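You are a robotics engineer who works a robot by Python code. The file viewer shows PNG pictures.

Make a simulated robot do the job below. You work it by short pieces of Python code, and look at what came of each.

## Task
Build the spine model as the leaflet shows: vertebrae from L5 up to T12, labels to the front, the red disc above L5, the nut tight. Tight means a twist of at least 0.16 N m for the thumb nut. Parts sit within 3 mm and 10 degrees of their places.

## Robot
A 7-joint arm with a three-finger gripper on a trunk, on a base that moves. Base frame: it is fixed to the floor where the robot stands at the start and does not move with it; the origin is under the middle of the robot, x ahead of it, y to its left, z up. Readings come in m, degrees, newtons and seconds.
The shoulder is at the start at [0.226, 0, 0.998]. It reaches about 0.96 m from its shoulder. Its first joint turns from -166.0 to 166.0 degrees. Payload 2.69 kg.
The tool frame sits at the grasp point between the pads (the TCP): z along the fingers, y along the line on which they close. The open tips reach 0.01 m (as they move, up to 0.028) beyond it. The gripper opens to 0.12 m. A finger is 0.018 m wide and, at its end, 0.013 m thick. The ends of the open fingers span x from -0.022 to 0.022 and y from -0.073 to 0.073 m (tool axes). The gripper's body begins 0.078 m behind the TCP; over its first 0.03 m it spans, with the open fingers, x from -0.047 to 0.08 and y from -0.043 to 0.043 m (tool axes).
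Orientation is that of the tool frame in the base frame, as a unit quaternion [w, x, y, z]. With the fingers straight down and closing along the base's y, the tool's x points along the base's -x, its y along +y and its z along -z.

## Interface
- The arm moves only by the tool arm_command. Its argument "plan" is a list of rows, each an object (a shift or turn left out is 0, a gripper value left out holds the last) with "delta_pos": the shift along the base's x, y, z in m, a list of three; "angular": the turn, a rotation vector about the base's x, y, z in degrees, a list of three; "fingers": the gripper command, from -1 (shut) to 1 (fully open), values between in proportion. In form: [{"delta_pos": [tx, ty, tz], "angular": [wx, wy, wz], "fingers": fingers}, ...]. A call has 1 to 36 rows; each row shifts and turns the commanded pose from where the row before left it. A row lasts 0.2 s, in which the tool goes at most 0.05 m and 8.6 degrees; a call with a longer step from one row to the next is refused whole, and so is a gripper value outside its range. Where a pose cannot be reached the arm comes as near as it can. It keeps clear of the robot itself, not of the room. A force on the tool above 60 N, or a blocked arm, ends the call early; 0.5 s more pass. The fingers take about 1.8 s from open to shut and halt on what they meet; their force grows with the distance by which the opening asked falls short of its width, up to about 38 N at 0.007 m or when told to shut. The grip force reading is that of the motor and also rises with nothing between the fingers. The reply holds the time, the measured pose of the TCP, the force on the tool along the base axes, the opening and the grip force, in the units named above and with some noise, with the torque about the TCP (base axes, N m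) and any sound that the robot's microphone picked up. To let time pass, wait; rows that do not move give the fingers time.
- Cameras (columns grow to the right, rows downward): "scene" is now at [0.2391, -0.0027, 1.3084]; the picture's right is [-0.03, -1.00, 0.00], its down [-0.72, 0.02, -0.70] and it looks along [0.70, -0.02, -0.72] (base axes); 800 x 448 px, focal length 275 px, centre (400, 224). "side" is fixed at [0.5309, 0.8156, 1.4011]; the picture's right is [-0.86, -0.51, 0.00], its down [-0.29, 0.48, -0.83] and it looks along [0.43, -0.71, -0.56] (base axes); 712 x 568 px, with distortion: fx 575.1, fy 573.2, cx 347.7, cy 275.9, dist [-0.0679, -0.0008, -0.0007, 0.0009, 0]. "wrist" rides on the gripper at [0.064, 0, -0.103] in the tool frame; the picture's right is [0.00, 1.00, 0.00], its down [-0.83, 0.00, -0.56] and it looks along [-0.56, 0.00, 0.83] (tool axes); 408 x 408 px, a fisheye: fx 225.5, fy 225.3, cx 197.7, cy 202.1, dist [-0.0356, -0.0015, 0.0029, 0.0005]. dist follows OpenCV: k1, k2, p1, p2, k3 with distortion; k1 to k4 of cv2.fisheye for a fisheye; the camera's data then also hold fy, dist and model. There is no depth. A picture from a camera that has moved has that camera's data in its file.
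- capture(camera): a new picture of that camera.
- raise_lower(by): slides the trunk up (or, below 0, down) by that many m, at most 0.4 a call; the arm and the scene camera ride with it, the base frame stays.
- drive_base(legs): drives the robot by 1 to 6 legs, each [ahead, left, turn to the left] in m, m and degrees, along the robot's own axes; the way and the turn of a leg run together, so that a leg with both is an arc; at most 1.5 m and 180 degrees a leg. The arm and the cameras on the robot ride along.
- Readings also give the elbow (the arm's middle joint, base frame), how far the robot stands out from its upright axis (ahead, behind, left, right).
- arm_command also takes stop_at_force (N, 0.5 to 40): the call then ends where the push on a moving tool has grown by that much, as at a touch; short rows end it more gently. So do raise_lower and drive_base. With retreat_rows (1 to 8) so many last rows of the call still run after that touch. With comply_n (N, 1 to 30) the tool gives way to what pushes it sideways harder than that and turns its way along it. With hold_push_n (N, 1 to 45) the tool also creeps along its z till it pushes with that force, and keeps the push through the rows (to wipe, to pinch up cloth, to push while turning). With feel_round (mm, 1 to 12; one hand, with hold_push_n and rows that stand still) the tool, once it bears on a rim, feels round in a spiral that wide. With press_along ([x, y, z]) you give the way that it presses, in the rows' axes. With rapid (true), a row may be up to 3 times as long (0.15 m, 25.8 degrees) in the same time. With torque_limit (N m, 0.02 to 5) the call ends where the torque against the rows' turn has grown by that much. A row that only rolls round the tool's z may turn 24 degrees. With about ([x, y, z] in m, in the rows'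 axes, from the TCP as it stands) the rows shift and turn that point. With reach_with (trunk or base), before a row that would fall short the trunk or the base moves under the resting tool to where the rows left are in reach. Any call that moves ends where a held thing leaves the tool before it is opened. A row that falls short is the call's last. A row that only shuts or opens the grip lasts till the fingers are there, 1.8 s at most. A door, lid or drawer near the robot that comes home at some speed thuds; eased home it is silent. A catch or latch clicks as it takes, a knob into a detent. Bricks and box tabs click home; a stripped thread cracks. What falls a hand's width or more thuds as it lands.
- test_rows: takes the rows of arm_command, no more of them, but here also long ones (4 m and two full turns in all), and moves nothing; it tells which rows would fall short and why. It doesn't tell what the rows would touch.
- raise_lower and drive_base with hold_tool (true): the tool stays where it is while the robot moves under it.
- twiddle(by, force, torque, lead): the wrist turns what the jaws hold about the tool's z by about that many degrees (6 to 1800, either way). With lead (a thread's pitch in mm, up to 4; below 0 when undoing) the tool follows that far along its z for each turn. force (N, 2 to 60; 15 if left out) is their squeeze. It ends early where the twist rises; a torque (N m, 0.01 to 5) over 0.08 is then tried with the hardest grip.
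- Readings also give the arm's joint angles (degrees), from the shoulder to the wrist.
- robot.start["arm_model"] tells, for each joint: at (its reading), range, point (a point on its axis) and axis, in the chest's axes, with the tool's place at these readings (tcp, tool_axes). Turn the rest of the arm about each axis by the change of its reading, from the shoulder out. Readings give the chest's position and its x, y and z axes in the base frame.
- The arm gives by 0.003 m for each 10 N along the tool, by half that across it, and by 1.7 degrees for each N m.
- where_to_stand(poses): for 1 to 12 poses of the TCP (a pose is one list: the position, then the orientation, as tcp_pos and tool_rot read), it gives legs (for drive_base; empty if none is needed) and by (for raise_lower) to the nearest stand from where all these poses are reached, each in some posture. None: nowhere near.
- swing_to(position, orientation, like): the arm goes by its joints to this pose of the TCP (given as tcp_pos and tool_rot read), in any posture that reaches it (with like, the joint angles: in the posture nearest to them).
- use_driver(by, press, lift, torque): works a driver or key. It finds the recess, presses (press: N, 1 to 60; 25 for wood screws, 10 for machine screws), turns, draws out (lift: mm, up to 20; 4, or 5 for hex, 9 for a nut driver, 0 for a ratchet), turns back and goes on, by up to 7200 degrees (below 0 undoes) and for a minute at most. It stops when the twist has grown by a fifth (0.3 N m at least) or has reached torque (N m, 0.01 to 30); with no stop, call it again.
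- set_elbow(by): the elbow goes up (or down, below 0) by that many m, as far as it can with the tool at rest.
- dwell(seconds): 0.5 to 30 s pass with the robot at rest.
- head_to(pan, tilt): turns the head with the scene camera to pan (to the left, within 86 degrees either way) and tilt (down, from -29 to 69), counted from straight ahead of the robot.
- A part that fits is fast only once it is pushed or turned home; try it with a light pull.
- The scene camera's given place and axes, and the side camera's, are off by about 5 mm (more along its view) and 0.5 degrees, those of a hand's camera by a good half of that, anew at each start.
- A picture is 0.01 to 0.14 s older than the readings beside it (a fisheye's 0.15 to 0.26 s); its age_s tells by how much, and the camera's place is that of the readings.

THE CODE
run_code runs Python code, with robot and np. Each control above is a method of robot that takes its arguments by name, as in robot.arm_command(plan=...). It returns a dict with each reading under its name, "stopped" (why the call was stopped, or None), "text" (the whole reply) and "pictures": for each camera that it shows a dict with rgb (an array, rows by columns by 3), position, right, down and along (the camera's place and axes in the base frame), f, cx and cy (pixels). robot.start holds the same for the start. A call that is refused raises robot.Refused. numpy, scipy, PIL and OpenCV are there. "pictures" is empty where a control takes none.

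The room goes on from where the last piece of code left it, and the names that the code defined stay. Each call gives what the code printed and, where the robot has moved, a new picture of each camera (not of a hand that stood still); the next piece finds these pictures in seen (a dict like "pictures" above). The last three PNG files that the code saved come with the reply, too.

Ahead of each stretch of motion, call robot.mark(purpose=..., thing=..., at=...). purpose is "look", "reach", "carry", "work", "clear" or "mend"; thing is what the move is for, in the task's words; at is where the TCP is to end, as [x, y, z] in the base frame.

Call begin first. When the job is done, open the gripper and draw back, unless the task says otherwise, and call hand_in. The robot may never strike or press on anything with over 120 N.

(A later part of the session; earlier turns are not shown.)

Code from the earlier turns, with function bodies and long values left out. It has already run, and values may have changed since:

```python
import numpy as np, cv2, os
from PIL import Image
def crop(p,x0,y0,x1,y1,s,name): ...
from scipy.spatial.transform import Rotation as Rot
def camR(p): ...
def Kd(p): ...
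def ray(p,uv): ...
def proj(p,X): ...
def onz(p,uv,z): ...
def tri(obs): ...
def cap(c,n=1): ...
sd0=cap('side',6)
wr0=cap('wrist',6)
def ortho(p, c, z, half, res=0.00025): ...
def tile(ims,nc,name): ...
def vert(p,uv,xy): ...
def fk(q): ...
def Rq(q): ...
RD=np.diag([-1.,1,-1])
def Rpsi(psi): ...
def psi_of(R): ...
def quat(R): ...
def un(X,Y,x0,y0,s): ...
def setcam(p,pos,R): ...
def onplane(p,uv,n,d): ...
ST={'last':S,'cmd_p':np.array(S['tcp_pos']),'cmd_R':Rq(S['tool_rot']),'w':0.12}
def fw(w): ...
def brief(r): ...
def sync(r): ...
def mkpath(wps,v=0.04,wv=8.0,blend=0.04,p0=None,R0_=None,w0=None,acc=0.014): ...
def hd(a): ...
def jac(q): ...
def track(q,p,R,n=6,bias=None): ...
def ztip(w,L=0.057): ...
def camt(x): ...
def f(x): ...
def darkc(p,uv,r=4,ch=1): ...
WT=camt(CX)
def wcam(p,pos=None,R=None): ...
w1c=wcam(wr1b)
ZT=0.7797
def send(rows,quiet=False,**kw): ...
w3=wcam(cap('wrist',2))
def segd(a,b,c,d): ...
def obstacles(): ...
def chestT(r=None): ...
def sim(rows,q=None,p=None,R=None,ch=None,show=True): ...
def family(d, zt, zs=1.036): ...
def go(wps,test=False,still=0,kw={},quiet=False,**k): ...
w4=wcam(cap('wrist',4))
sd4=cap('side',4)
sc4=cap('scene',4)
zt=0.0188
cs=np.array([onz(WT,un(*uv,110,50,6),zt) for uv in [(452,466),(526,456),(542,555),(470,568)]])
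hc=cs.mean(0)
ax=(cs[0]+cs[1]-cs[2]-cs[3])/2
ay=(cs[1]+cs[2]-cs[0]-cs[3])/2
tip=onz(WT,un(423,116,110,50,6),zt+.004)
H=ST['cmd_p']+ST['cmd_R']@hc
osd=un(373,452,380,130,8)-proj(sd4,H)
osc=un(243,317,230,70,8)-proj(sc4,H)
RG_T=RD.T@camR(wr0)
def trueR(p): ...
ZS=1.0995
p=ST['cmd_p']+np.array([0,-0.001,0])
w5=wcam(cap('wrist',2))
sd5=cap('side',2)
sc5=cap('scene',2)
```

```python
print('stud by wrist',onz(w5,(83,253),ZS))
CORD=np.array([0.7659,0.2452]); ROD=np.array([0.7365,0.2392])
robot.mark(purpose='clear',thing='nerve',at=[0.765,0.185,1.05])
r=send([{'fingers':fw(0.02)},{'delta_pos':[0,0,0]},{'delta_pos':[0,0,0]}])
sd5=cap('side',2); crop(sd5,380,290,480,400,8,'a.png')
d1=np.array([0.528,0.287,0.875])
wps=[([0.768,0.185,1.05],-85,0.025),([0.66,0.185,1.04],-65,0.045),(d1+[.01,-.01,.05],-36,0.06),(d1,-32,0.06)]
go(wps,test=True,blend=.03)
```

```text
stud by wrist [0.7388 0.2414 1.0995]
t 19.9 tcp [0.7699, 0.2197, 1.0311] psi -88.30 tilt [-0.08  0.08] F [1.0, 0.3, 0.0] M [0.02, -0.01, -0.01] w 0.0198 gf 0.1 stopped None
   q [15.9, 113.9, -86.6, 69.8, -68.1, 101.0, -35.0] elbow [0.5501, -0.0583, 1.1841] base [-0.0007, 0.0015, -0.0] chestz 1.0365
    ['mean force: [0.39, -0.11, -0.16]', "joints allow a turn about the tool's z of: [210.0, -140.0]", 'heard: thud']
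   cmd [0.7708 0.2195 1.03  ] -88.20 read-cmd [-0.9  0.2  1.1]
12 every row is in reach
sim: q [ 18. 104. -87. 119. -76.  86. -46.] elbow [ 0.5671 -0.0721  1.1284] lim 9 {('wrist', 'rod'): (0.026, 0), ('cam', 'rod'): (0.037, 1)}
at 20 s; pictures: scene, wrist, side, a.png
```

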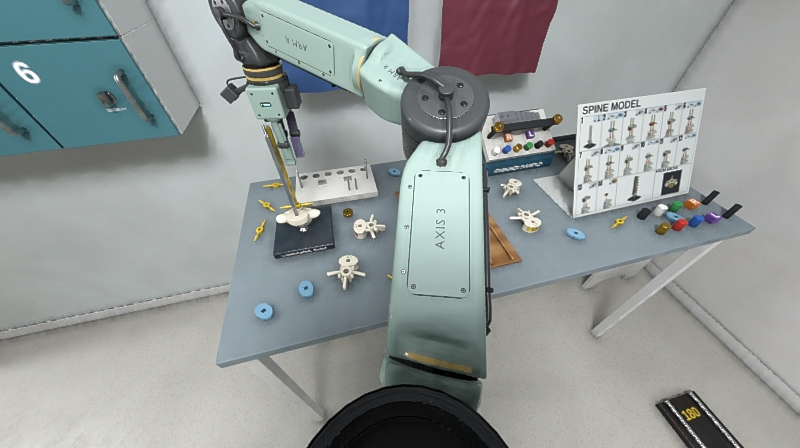

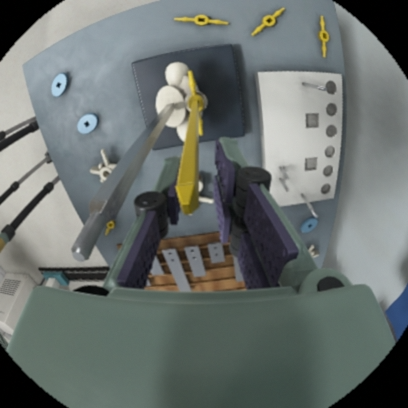

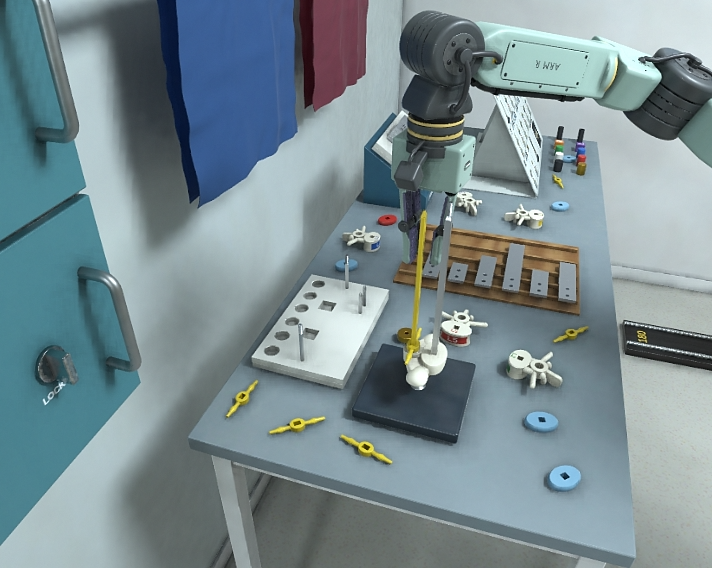

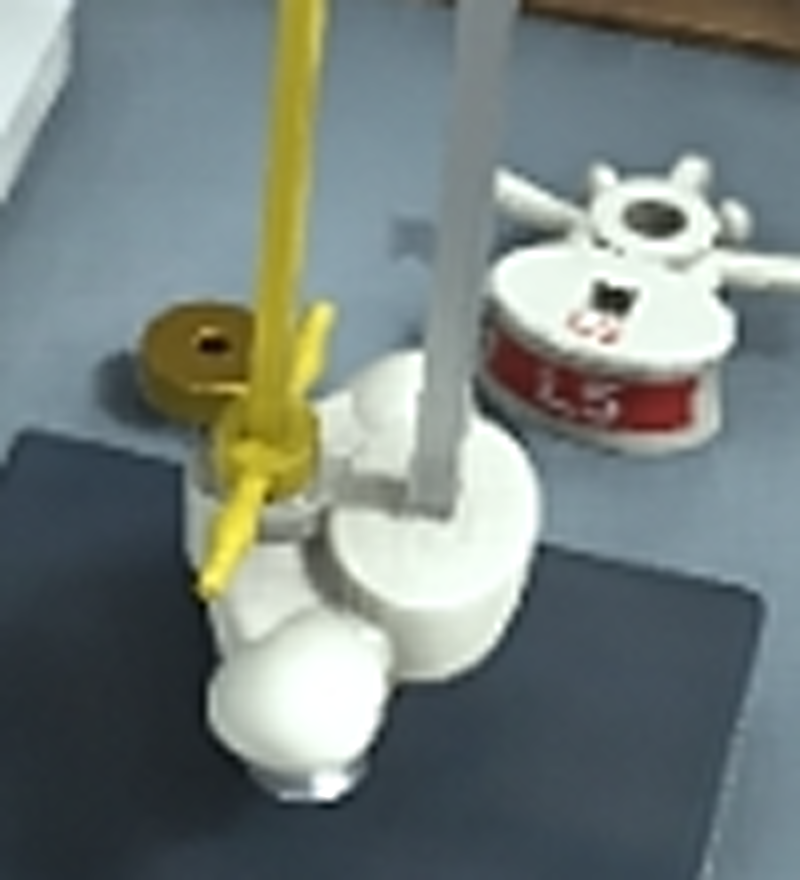

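```python
robot.mark(purpose='reach',thing='blue disc',at=[0.528,0.287,0.809])
r=go(wps,blend=.03,still=1)
w6=wcam(cap('wrist',4))
Image.fromarray(ortho(w6,d1,0.7877,0.035,0.00007)).save('a.png')
```

```text
t 23.1 tcp [0.5279, 0.2864, 0.8743] psi -31.94 tilt [-0.05  0.25] F [-1.0, -0.4, -0.4] M [0.0, -0.01, 0.01] w 0.0601 gf 0.0 stopped None
   q [17.9, 104.8, -86.9, 119.9, -75.6, 85.0, -46.2] elbow [0.5675, -0.0711, 1.1306] base [-0.0007, 0.0015, -0.0] chestz 1.0368
    ["joints allow a turn about the tool's z of: [220.0, -120.0]"]
   cmd [0.528 0.287 0.875] -32.00 read-cmd [-0.1 -0.6 -0.7]
at 23 s; pictures: scene, wrist, side, a.png
```

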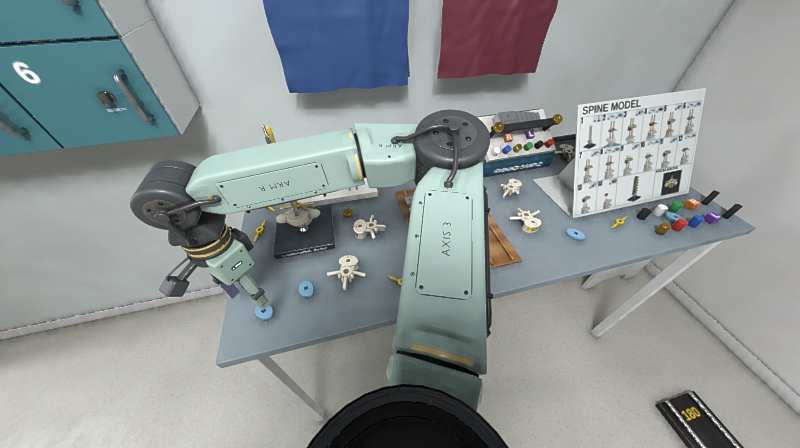

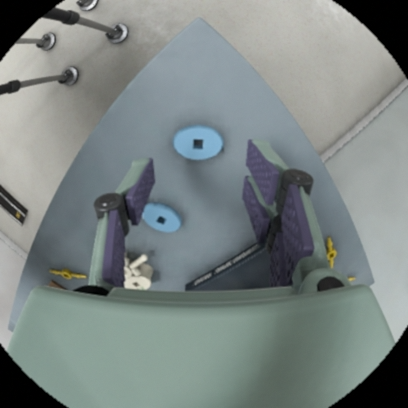

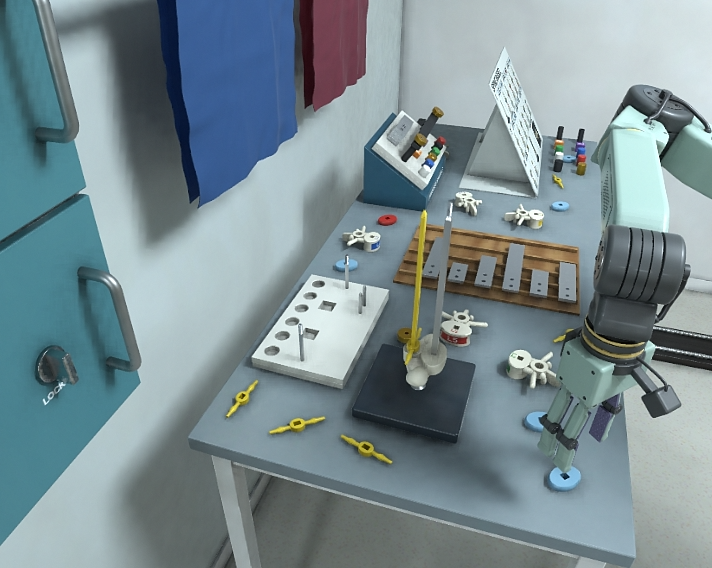

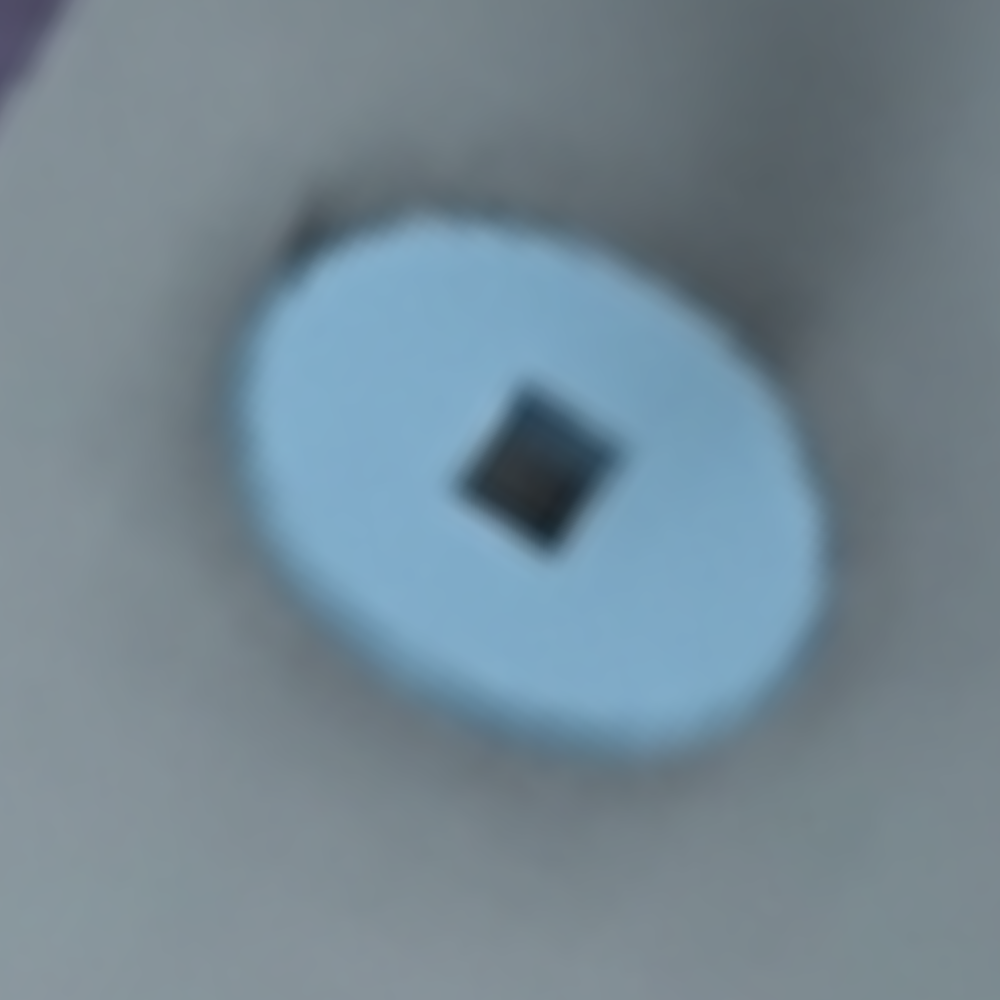

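```python
from scipy.ndimage import map_coordinates
from scipy.optimize import minimize
def samp(p,F,X):
    uv=proj(p,X); return map_coordinates(F,[uv[:,1],uv[:,0]],order=3,mode='nearest',prefilter=False)
from scipy.ndimage import spline_filter
def feat(p,kind):
    a=p['rgbf']; R_,G_,B_=a[...,0],a[...,1],a[...,2]
    F={'lum':(R_+G_+B_)/3,'blue':B_-R_,'B':B_,'yel':(R_+G_)/2-B_,'red':R_-G_,'R':R_,'G':G_}[kind]
    return spline_filter(F,3)
def rect_pts(a,b,n=7,fr=.7):
    s=np.linspace(-fr,fr,n); P_=[];N=[]
    for sg in(1,-1):
        P_+=[(sg*a,t*b) for t in s];N+=[(sg,0)]*n;P_+=[(t*a,sg*b) for t in s];N+=[(0,sg)]*n
    return np.array(P_),np.array(N,float)
def ell_pts(a,b,n=48):
    t=np.linspace(0,2*np.pi,n,endpoint=False); P_=np.c_[a*np.cos(t),b*np.sin(t)]; N=np.c_[np.cos(t)/a,np.sin(t)/b]; return P_,N/np.linalg.norm(N,axis=1)[:,None]
def edgefit(p,F,shape,c,th,ab,z,sign,eps=.0005,free=True,search=0.003,ths=(0,),mask=None):
    """sign=+1: F is higher outside. th: heading of the a axis"""
    def sc(x):
        P_,N=shape(x[3]*1e-3,x[4]*1e-3); cth,sth=np.cos(np.radians(x[2])),np.sin(np.radians(x[2])); M=np.array([[cth,-sth],[sth,cth]])
        P_=P_@M.T+x[:2]*1e-3;N=N@M.T; zz=np.full((len(P_),1),z)
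        g=sign*(samp(p,F,np.c_[P_+eps*N,zz])-samp(p,F,np.c_[P_-eps*N,zz]))
        if mask is not None: g=g[mask(P_,N)]
        return -np.mean(np.sign(g)*np.sqrt(np.abs(g)+4)-2*np.sign(g))
    x0=np.r_[c[0]*1e3,c[1]*1e3,th,ab[0]*1e3,ab[1]*1e3]; g=np.arange(-search*1e3,search*1e3+.01,.75)
    x0=min((x0+[i,j,k,0,0] for i in g for j in g for k in ths),key=sc)
    n=5 if free else 3
    sim_=np.vstack([x0[:n],x0[:n]+np.diag([.4,.4,3,.3,.3][:n])])
    o=minimize(lambda y:sc(np.r_[y,x0[n:]]),x0[:n],method='Nelder-Mead',options=dict(initial_simplex=sim_,xatol=.005,fatol=1e-4))
    x=np.r_[o.x,x0[n:]]; return dict(c=x[:2]*1e-3,th=x[2],ab=x[3:]*1e-3,score=-o.fun)
def fitdisc(p,c,th,z=0.7877,kind='blue',search=.005,ths=(-15,0,15)):
    h=edgefit(p,feat(p,'B' if kind=='blue' else 'R'),rect_pts,c,th,(.0045,.0045),z,1,search=search,ths=ths)
    e=edgefit(p,feat(p,kind),ell_pts,h['c'],h['th'],(.023,.0165),z-.003,-1,eps=.001,search=.0015)
    return h,e
h,e=fitdisc(w6,d1,58); print(h,e)
ps=(h['th']+e['th'])/2-90; g=np.r_[h['c'],ZT+ztip(.046)+.0012]; print(g,ps)
```

```text
{'c': array([0.53  , 0.2844]), 'th': np.float64(55.499821991339445), 'ab': array([0.0041, 0.0044]), 'score': np.float64(5.714876633905114)} {'c': array([0.5298, 0.2844]), 'th': np.float64(56.86019541180767), 'ab': array([0.0229, 0.0169]), 'score': np.float64(3.67473586234142)}
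[0.53   0.2844 0.8082] -33.819991298426444
at 23 s; pictures: none, as the robot has not moved
```

```python
ps=-33.5; g[2]=0.8095
robot.mark(purpose='reach',thing='blue disc',at=[float(x) for x in g])
rows=mkpath([(g+[0,0,.025],ps,0.058),(g,ps,0.056)],v=0.022,blend=.015,acc=.008)+[{'delta_pos':[0,0,0]},{'fingers':fw(0.0415)},{'delta_pos':[0,0,0]},{'delta_pos':[0,0,0]}]
r=send(rows)
def tcam(p):
    q=setcam(p,WT['position'],camR(WT)); return q
w7=cap('wrist',3); T7=tcam(w7)
ztop=g[2]-0.7877
h,e=fitdisc(T7,[0,0],90,z=ztop,search=.003,ths=(-5,0,5)); print(h,e)
crop(w7,130,110,270,230,7,'a.png')
```

```text
t 25.6 tcp [0.5286, 0.2837, 0.809] psi -33.72 tilt [-0.33  0.1 ] F [0.8, 0.9, 0.3] M [-0.01, -0.02, 0.03] w 0.0459 gf 17.9 stopped None
   q [17.1, 100.7, -94.8, 121.0, -83.0, 80.2, -43.5] elbow [0.5752, -0.0725, 1.1031] base [-0.0007, 0.0015, -0.0] chestz 1.0368
    ['mean force: [-0.04, 0.11, 0.01]', "joints allow a turn about the tool's z of: [220.0, -130.0]"]
   cmd [0.53   0.2844 0.8095] -33.50 read-cmd [-1.4 -0.7 -0.5]
{'c': array([0.0003, 0.0003]), 'th': np.float64(89.9635296382919), 'ab': array([0.0043, 0.0045]), 'score': np.float64(6.09754397438516)} {'c': array([ 0.0034, -0.    ]), 'th': np.float64(91.99114553672689), 'ab': array([0.0213, 0.0166]), 'score': np.float64(3.7859681962188705)}
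at 26 s; pictures: scene, wrist, side, a.png
```

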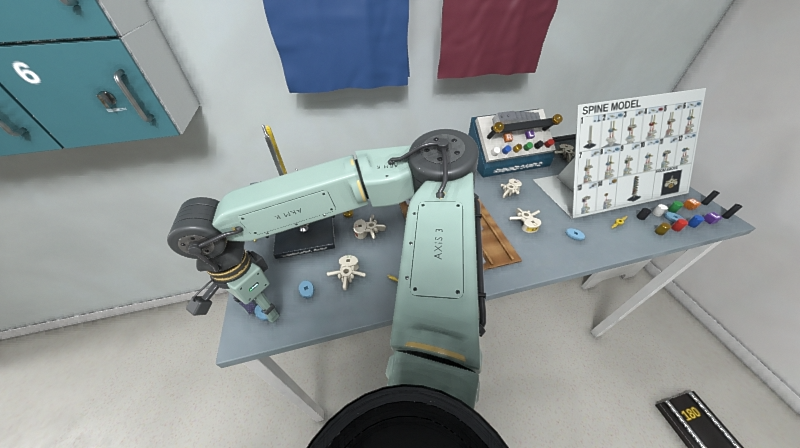

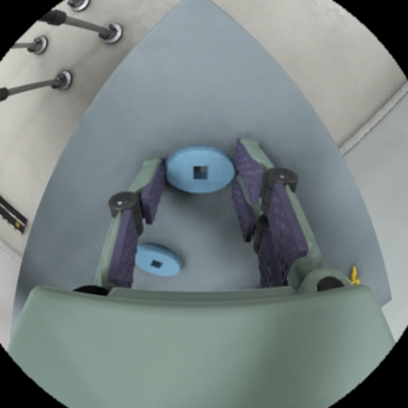

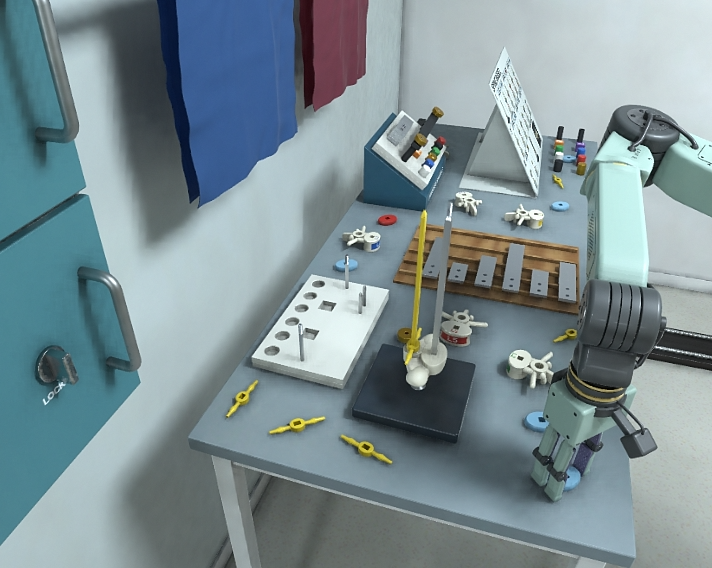

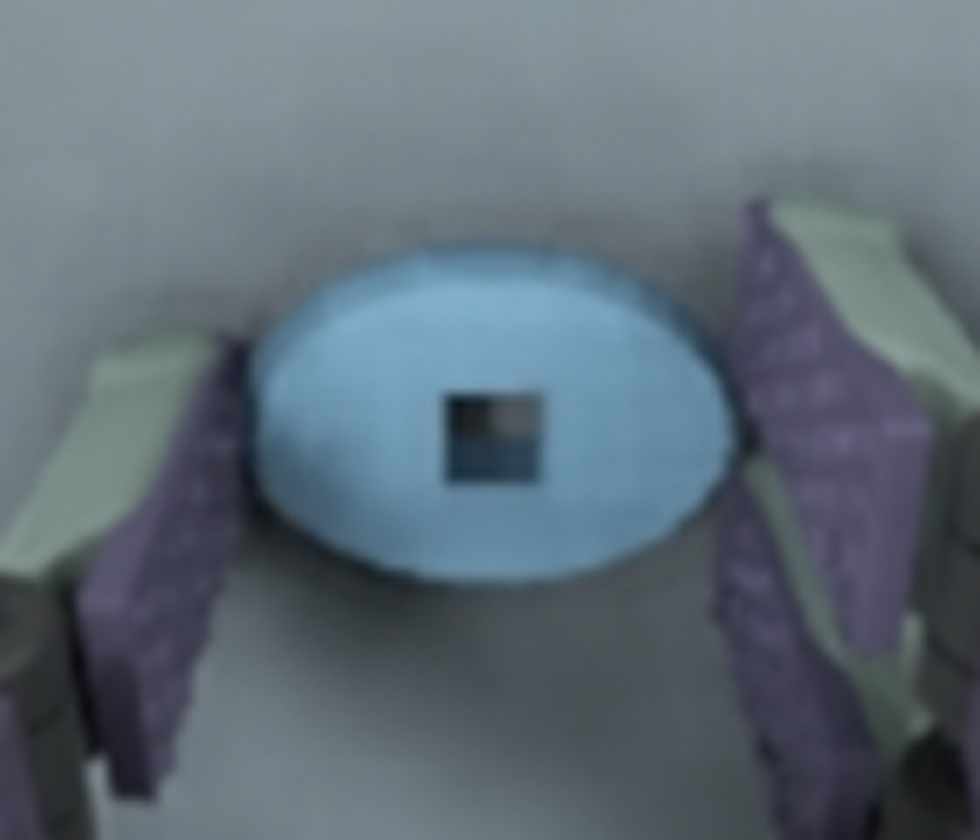

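```python
HD=11.3; hole=np.array([0.0003,0.0003]); zb=0.0297
Rg=Rpsi(HD); t=np.r_[ROD,ZS+zb+0.012]-0.02*hd(HD)
wps=[([g[0],g[1],0.90],-30,None),([0.62,0.235,t[2]+.003],5,None),(t,HD,None)]
rows=mkpath(wps,blend=.07); sim(rows)
robot.mark(purpose='carry',thing='blue disc',at=[float(ROD[0]),float(ROD[1]),1.028])
r=go(wps,blend=.07,still=1)
w8=wcam(cap('wrist',4)); sd8=cap('side',3)
print(proj(w8,np.r_[ROD,ZS]),proj(w8,np.r_[CORD,1.084]))
crop(w8,150,120,250,230,9,'a.png'); crop(sd8,400,150,520,260,8,'b.png')
```

```text
sim: q [  11.  115.  -70.   66.  -73.  117. -128.] elbow [ 0.5448 -0.031   1.2024] lim -2 {}
t 28.9 tcp [0.717, 0.2359, 1.1412] psi 11.02 tilt [-0.24  0.09] F [0.3, 0.0, -0.1] M [0.01, 0.02, -0.02] w 0.0459 gf 18.8 stopped None
   q [12.3, 117.7, -73.2, 65.8, -69.0, 115.1, -128.5] elbow [0.5388, -0.0317, 1.2121] base [-0.0007, 0.0015, -0.0] chestz 1.0362
    ["joints allow a turn about the tool's z of: [300.0, -40.0]"]
   cmd [0.7169 0.2353 1.1412] 11.30 read-cmd [0.1 0.6 0. ]
[199.2316 184.7387] [199.1808 205.7602]
at 29 s; pictures: scene, wrist, side, a.png, b.png
```

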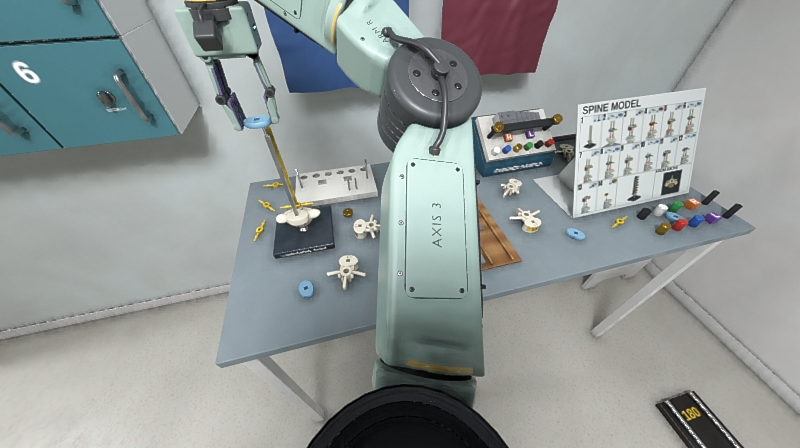

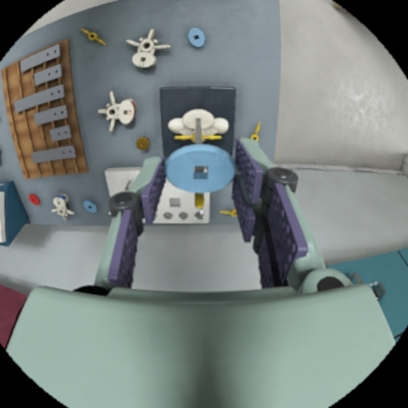

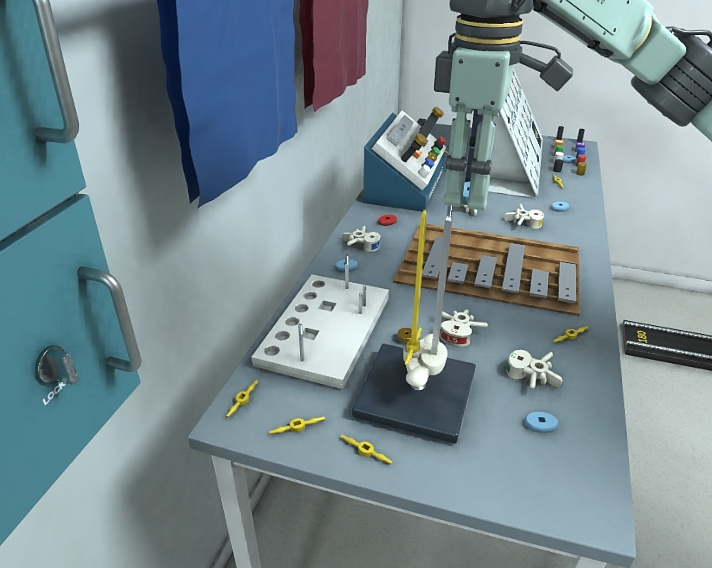

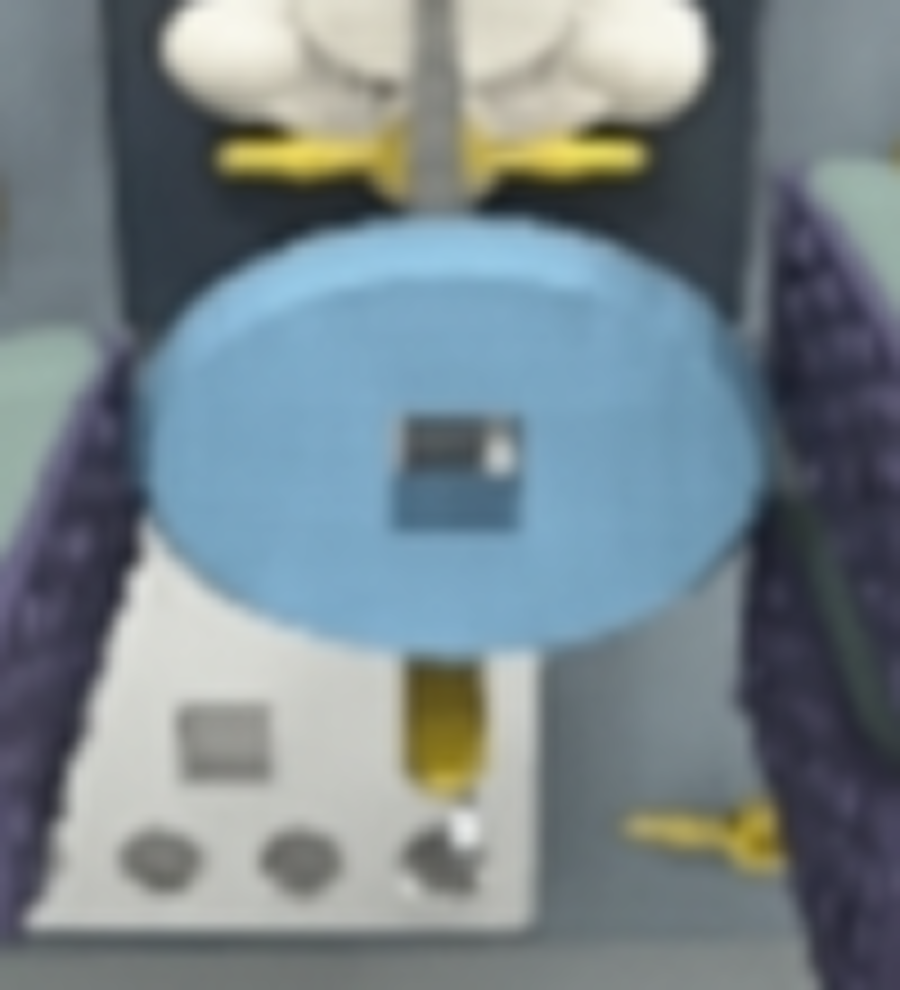

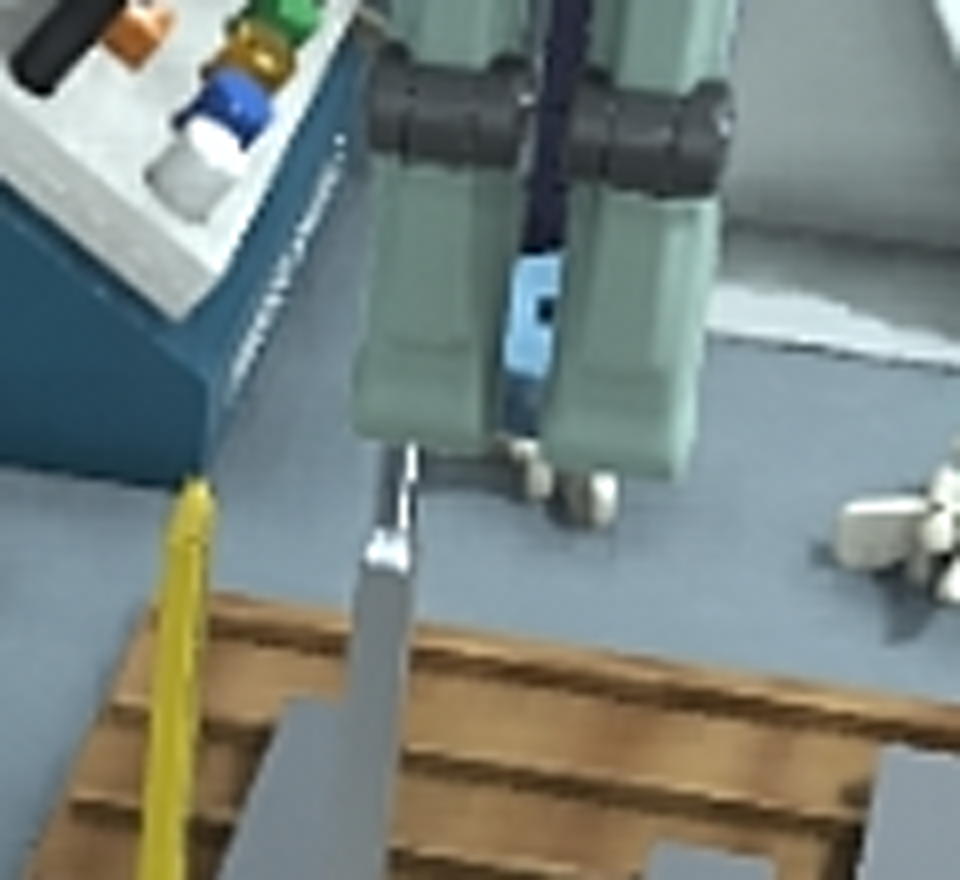

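```python
c=np.r_[ROD,0]+0.0004*hd(HD)-Rg@np.r_[hole,0]
zA=ZS+zb
r=go([([c[0],c[1],zA+.006],HD,None),([c[0],c[1],zA-0.036],HD,None)],v=0.005,blend=.004,still=2,kw=dict(stop_at_force=3))
w9=wcam(cap('wrist',3)); crop(w9,150,120,250,240,8,'a.png')
```

```text
t 32.0 tcp [0.7358, 0.2398, 1.0945] psi 11.02 tilt [-0.24  0.09] F [-0.2, 0.5, -0.8] M [-0.02, -0.02, 0.0] w 0.0459 gf 18.1 stopped None
   q [12.5, 113.8, -75.7, 67.8, -71.8, 111.3, -129.1] elbow [0.5518, -0.0404, 1.1924] base [-0.0007, 0.0015, -0.0] chestz 1.0362
    ['mean force: [-0.22, -0.04, -0.23]', "joints allow a turn about the tool's z of: [300.0, -40.0]"]
   cmd [0.7372 0.239  1.0932] 11.30 read-cmd [-1.4  0.8  1.3]
at 32 s; pictures: scene, wrist, side, a.png
```

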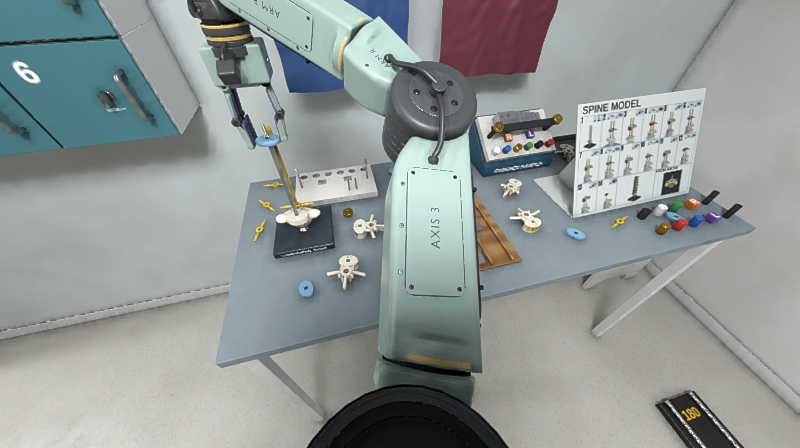

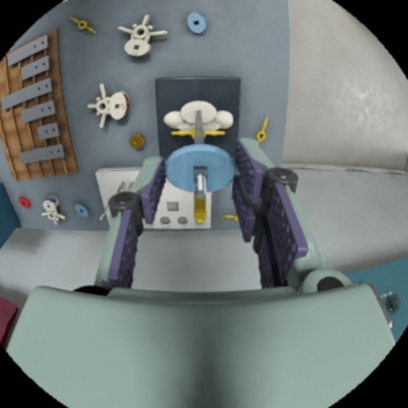

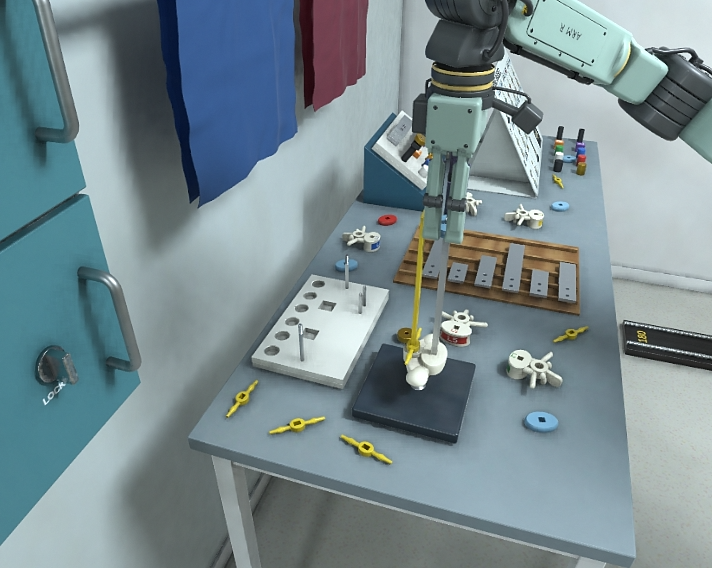

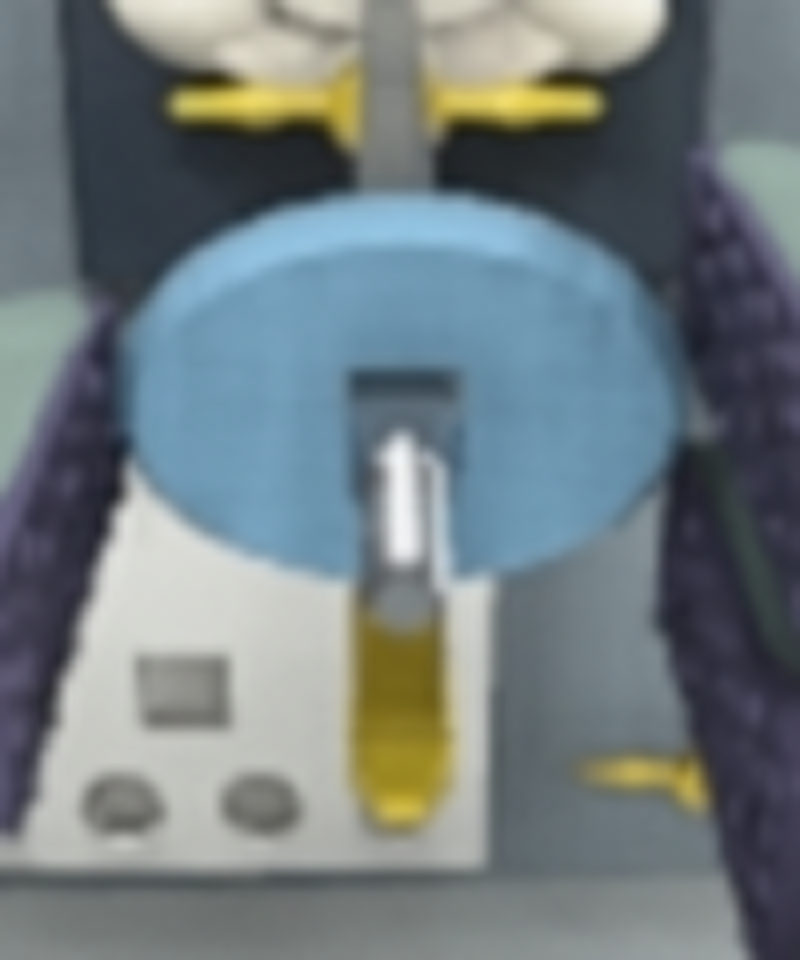

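```python
r=go([([c[0],c[1],1.029],HD,None)],v=0.005,still=2,kw=dict(stop_at_force=4))
if not r['stopped']:
    robot.mark(purpose='clear',thing='blue disc',at=[0.68,0.228,1.04])
    r=send([{'fingers':fw(0.058)},{'delta_pos':[0,0,0]},{'delta_pos':[0,0,0]}])
sd9=cap('side',2); crop(sd9,380,290,480,400,8,'a.png')
tile([ortho(w9,[.745,.065],0.807,0.07,0.0002),ortho(sd0,[.745,.065],0.807,0.07,0.0002)],2,'b.png')
```

```text
t 35.2 tcp [0.7363, 0.2398, 1.0299] psi 10.91 tilt [-0.01  0.11] F [1.9, -0.1, 0.2] M [-0.03, -0.05, 0.0] w 0.0459 gf 18.1 stopped None
   q [15.7, 108.6, -77.6, 76.5, -74.0, 105.7, -125.8] elbow [0.5604, -0.0594, 1.1545] base [-0.0007, 0.0015, -0.0] chestz 1.0362
    ['mean force: [3.14, 0.34, 0.79]', "joints allow a turn about the tool's z of: [300.0, -40.0]"]
   cmd [0.7372 0.239  1.029 ] 11.30 read-cmd [-0.9  0.8  0.9]
t 36.4 tcp [0.7352, 0.24, 1.0303] psi 10.91 tilt [-0.13  0.1 ] F [0.1, 1.0, 0.1] M [-0.01, -0.02, 0.01] w 0.0578 gf 0.0 stopped None
   q [15.7, 108.6, -77.5, 76.7, -73.9, 105.7, -125.7] elbow [0.5628, -0.0615, 1.1585] base [-0.0007, 0.0015, -0.0] chestz 1.0362
    ['mean force: [0.41, 0.03, 0.4]', "joints allow a turn about the tool's z of: [300.0, -40.0]", 'heard: thud']
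   cmd [0.7372 0.239  1.029 ] 11.30 read-cmd [-2.   1.   1.3]
at 36 s; pictures: scene, wrist, side, a.png, b.png
```

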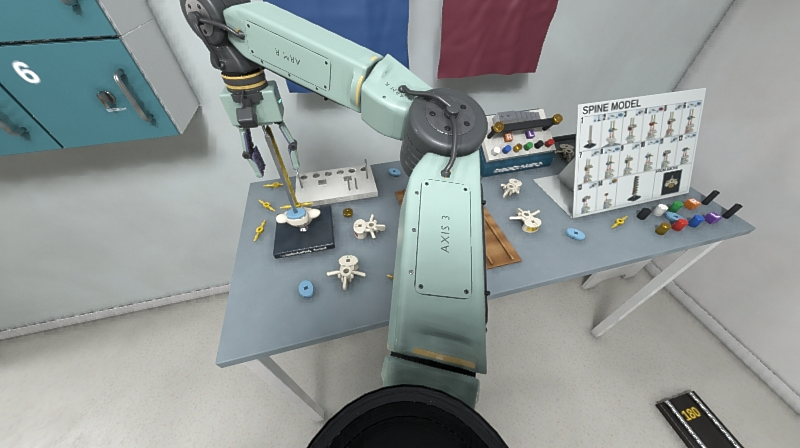

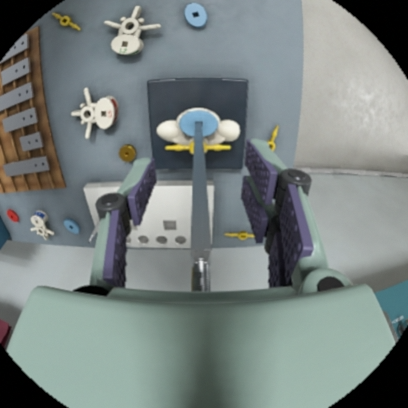

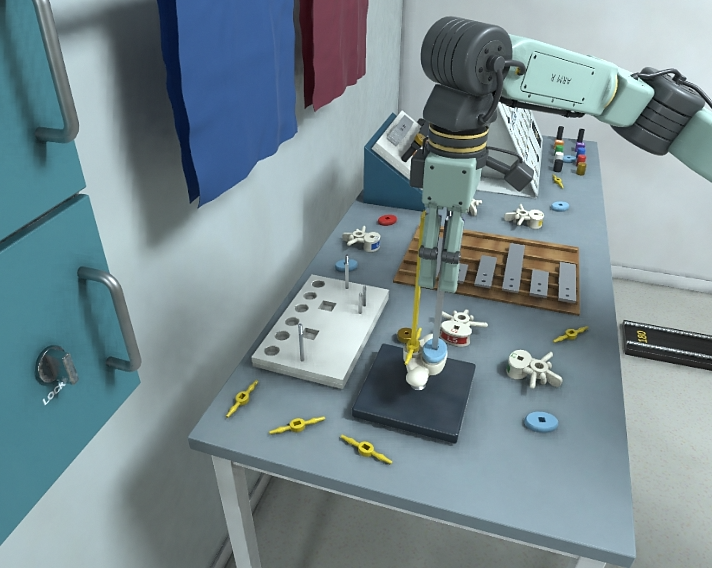

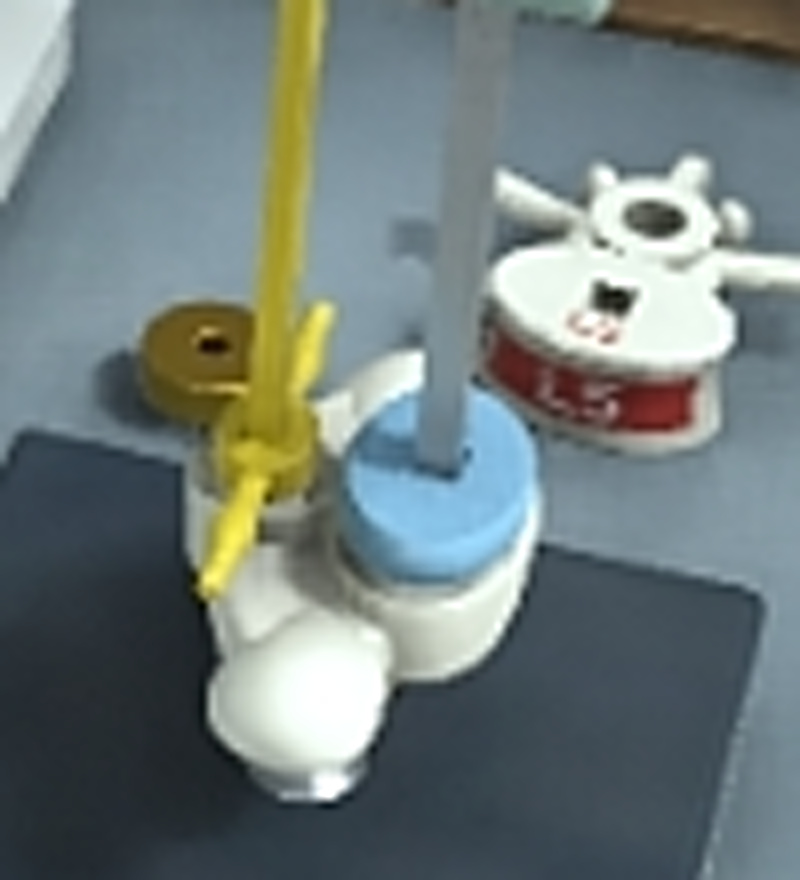

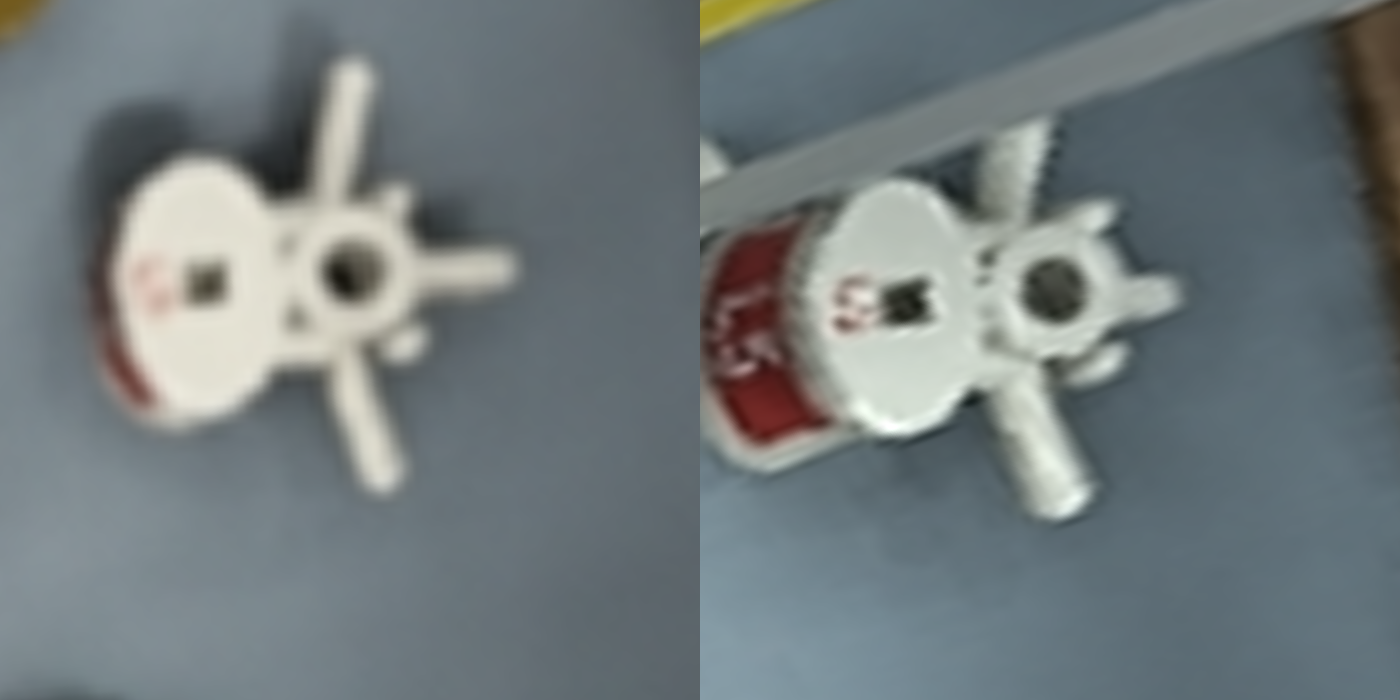

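```python
def back(d=0.06,dz=0.008): return ST['cmd_p']-d*hd(HD)+[0,0,dz]
v5=np.array([0.758,0.094,0.885])
wps=[(back(.07),HD,0.06),([0.70,0.11,1.0],-50,0.068),(v5+[0,0,.04],-84.7,0.07),(v5,-84.7,0.07)]
rows=mkpath(wps); sim(rows)
robot.mark(purpose='reach',thing='vertebra L5',at=[0.758,0.094,0.82])
r=go(wps,still=1)
w10=wcam(cap('wrist',4))
Image.fromarray(ortho(w10,[.759,.08],0.806,0.055,0.0001)).save('a.png')
```

```text
sim: q [ 37. 105. -92.  93. -75.  87. -40.] elbow [ 0.524  -0.1817  1.1272] lim 9 {('wrist', 'rod'): (0.007, 0), ('cam', 'rod'): (0.045, 0)}
t 40.0 tcp [0.7591, 0.0947, 0.8869] psi -84.89 tilt [-0.16 -0.01] F [0.2, 0.3, 0.5] M [0.01, 0.03, -0.03] w 0.07 gf 0.1 stopped None
   q [37.0, 104.6, -91.5, 92.7, -75.3, 88.0, -40.0] elbow [0.5277, -0.1819, 1.1266] base [-0.0007, 0.0015, -0.0] chestz 1.0362
    ["joints allow a turn about the tool's z of: [220.0, -130.0]"]
   cmd [0.758 0.094 0.885] -84.70 read-cmd [1.1 0.7 1.9]
at 40 s; pictures: scene, wrist, side, a.png
```

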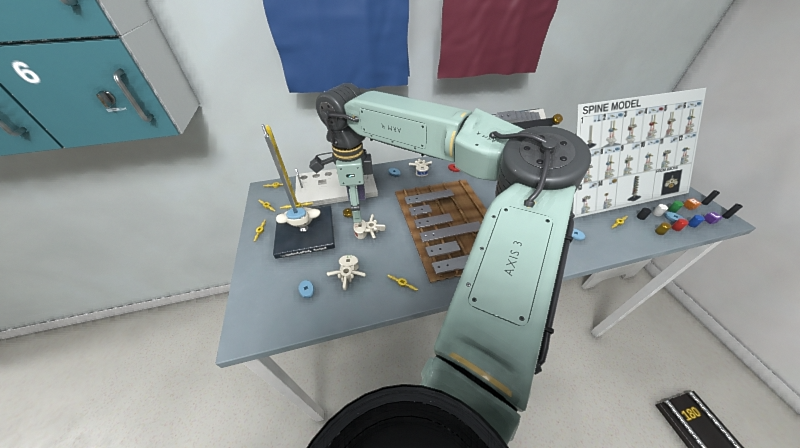

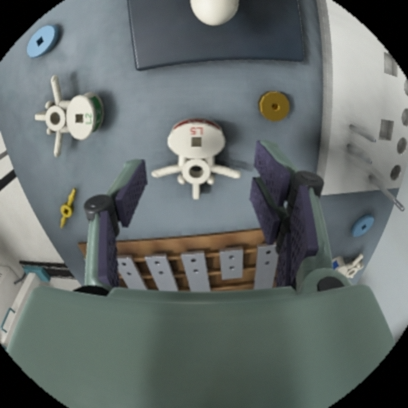

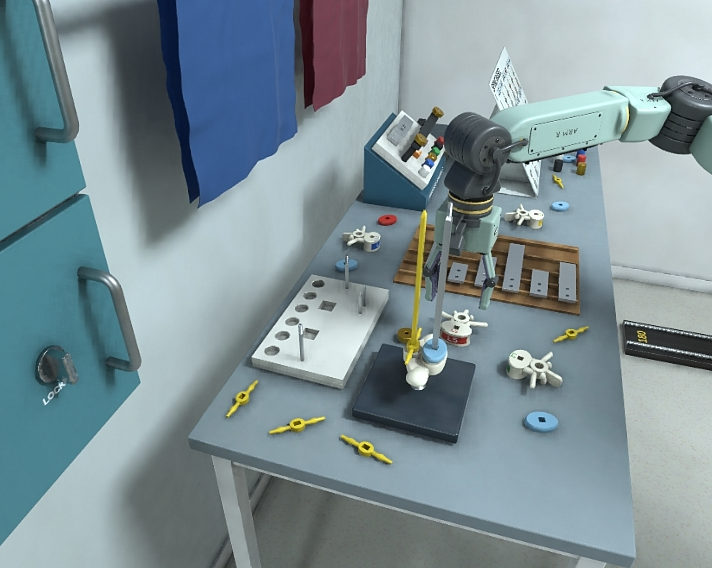

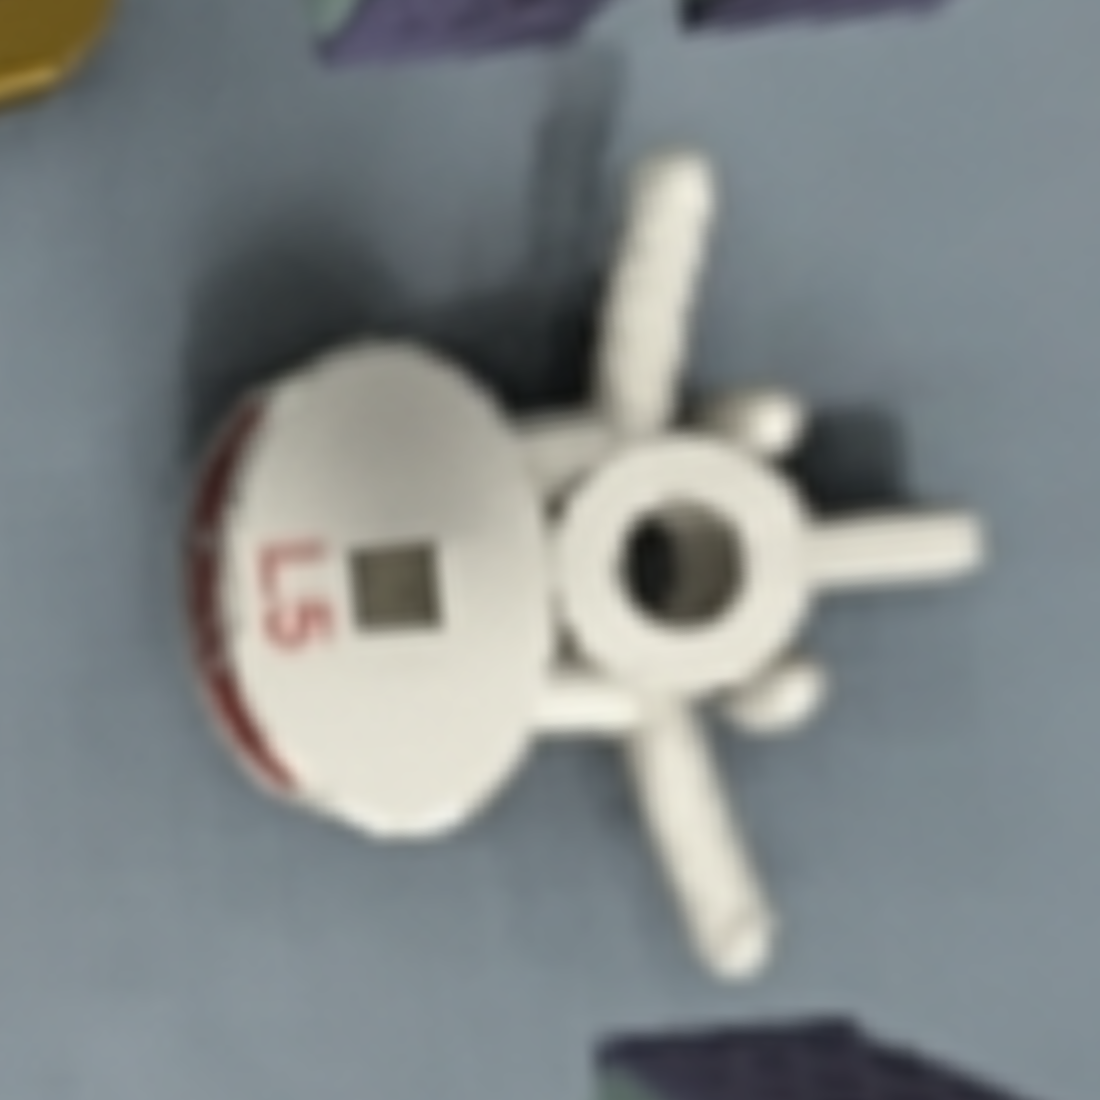

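```python
def fitvert(p,c,th,z,search=.003,ths=(0,),D=0.0295):
    F=feat(p,'lum')
    s=edgefit(p,F,rect_pts,c,th,(.0044,.0044),z,1,search=search,ths=ths)
    o=edgefit(p,F,ell_pts,s['c']+D*np.array([np.cos(np.radians(s['th'])),np.sin(np.radians(s['th']))]),th,(.0065,.0065),z,1,search=.004)
    d=o['c']-s['c']; return dict(c=s['c'],o=o['c'],th=np.degrees(np.arctan2(d[1],d[0])),ths=s['th'],D=np.linalg.norm(d),ab=s['ab'],r=o['ab'],sc=(s['score'],o['score']))
fv=fitvert(w10,[.7553,.0955],-85,0.806); print(fv)
obs=[[],[]]
for p in (w10,w9,w8):
    for j,k in enumerate('co'):
        uv=proj(p,np.r_[fv[k],.806])
        if p is not w10: uv=darkc(p,uv,4)
        obs[j].append((p,uv))
print(tri(obs[0]),tri(obs[1]))
print('L2 sq',tri([(w10,darkc(w10,(79.5,118),5)),(w9,darkc(w9,(138.5,46.5),4)),(w8,darkc(w8,(144.5,59.5),4))]))
print('disc2',tri([(w10,darkc(w10,(40.5,41),5)),(w9,darkc(w9,(195.5,22.5),4)),(w8,darkc(w8,(196.5,37),4))]))
print('nut',tri([(w10,darkc(w10,(274,106),4)),(w9,darkc(w9,(136.5,141.5),3)),(w8,darkc(w8,(142.5,143.5),3))]))
crop(sd0,430,300,500,360,14,'a.png');crop(sd0,500,340,570,400,14,'b.png')
print('L5 side heights',[vert(sd0,uv,onz(sd0,(456.3,326.5),.806)) for uv in [(456.3,326.5)]])
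```

```text
{'c': array([0.7551, 0.0955]), 'o': array([0.7575, 0.0667]), 'th': np.float64(-85.35376353770663), 'ths': np.float64(-85.15258590300479), 'D': np.float64(0.028892283655784255), 'ab': array([0.0044, 0.0042]), 'r': array([0.0062, 0.0063]), 'sc': (np.float64(6.01866872194867), np.float64(6.386326658675091))}
(array([0.755 , 0.0993, 0.8221]), [array([0.1, 1.8]), array([0.2, 0.1]), array([ 0.6, -0.2])]) (array([0.7584, 0.0679, 0.8133]), [array([1. , 2.4]), array([ 0.3, -0.2]), array([ 0.8, -0.4])])
L2 sq (array([0.6462, 0.1141, 0.8054]), [array([-0.1,  0.8]), array([0.2, 0.2]), array([ 0.2, -0.1])])
disc2 (array([0.5835, 0.2037, 0.7848]), [array([ 0.2, -0.5]), array([-0.1,  0.2]), array([-0.2, -0.3])])
nut (array([0.8208, 0.1384, 0.8075]), [array([ 4.8, -1.2]), array([0.3, 0.4]), array([-0.9, -2.2])])
L5 side heights [(np.float64(0.8060000000000005), array([-0., -0.]))]
at 40 s; pictures: a.png, b.png
```

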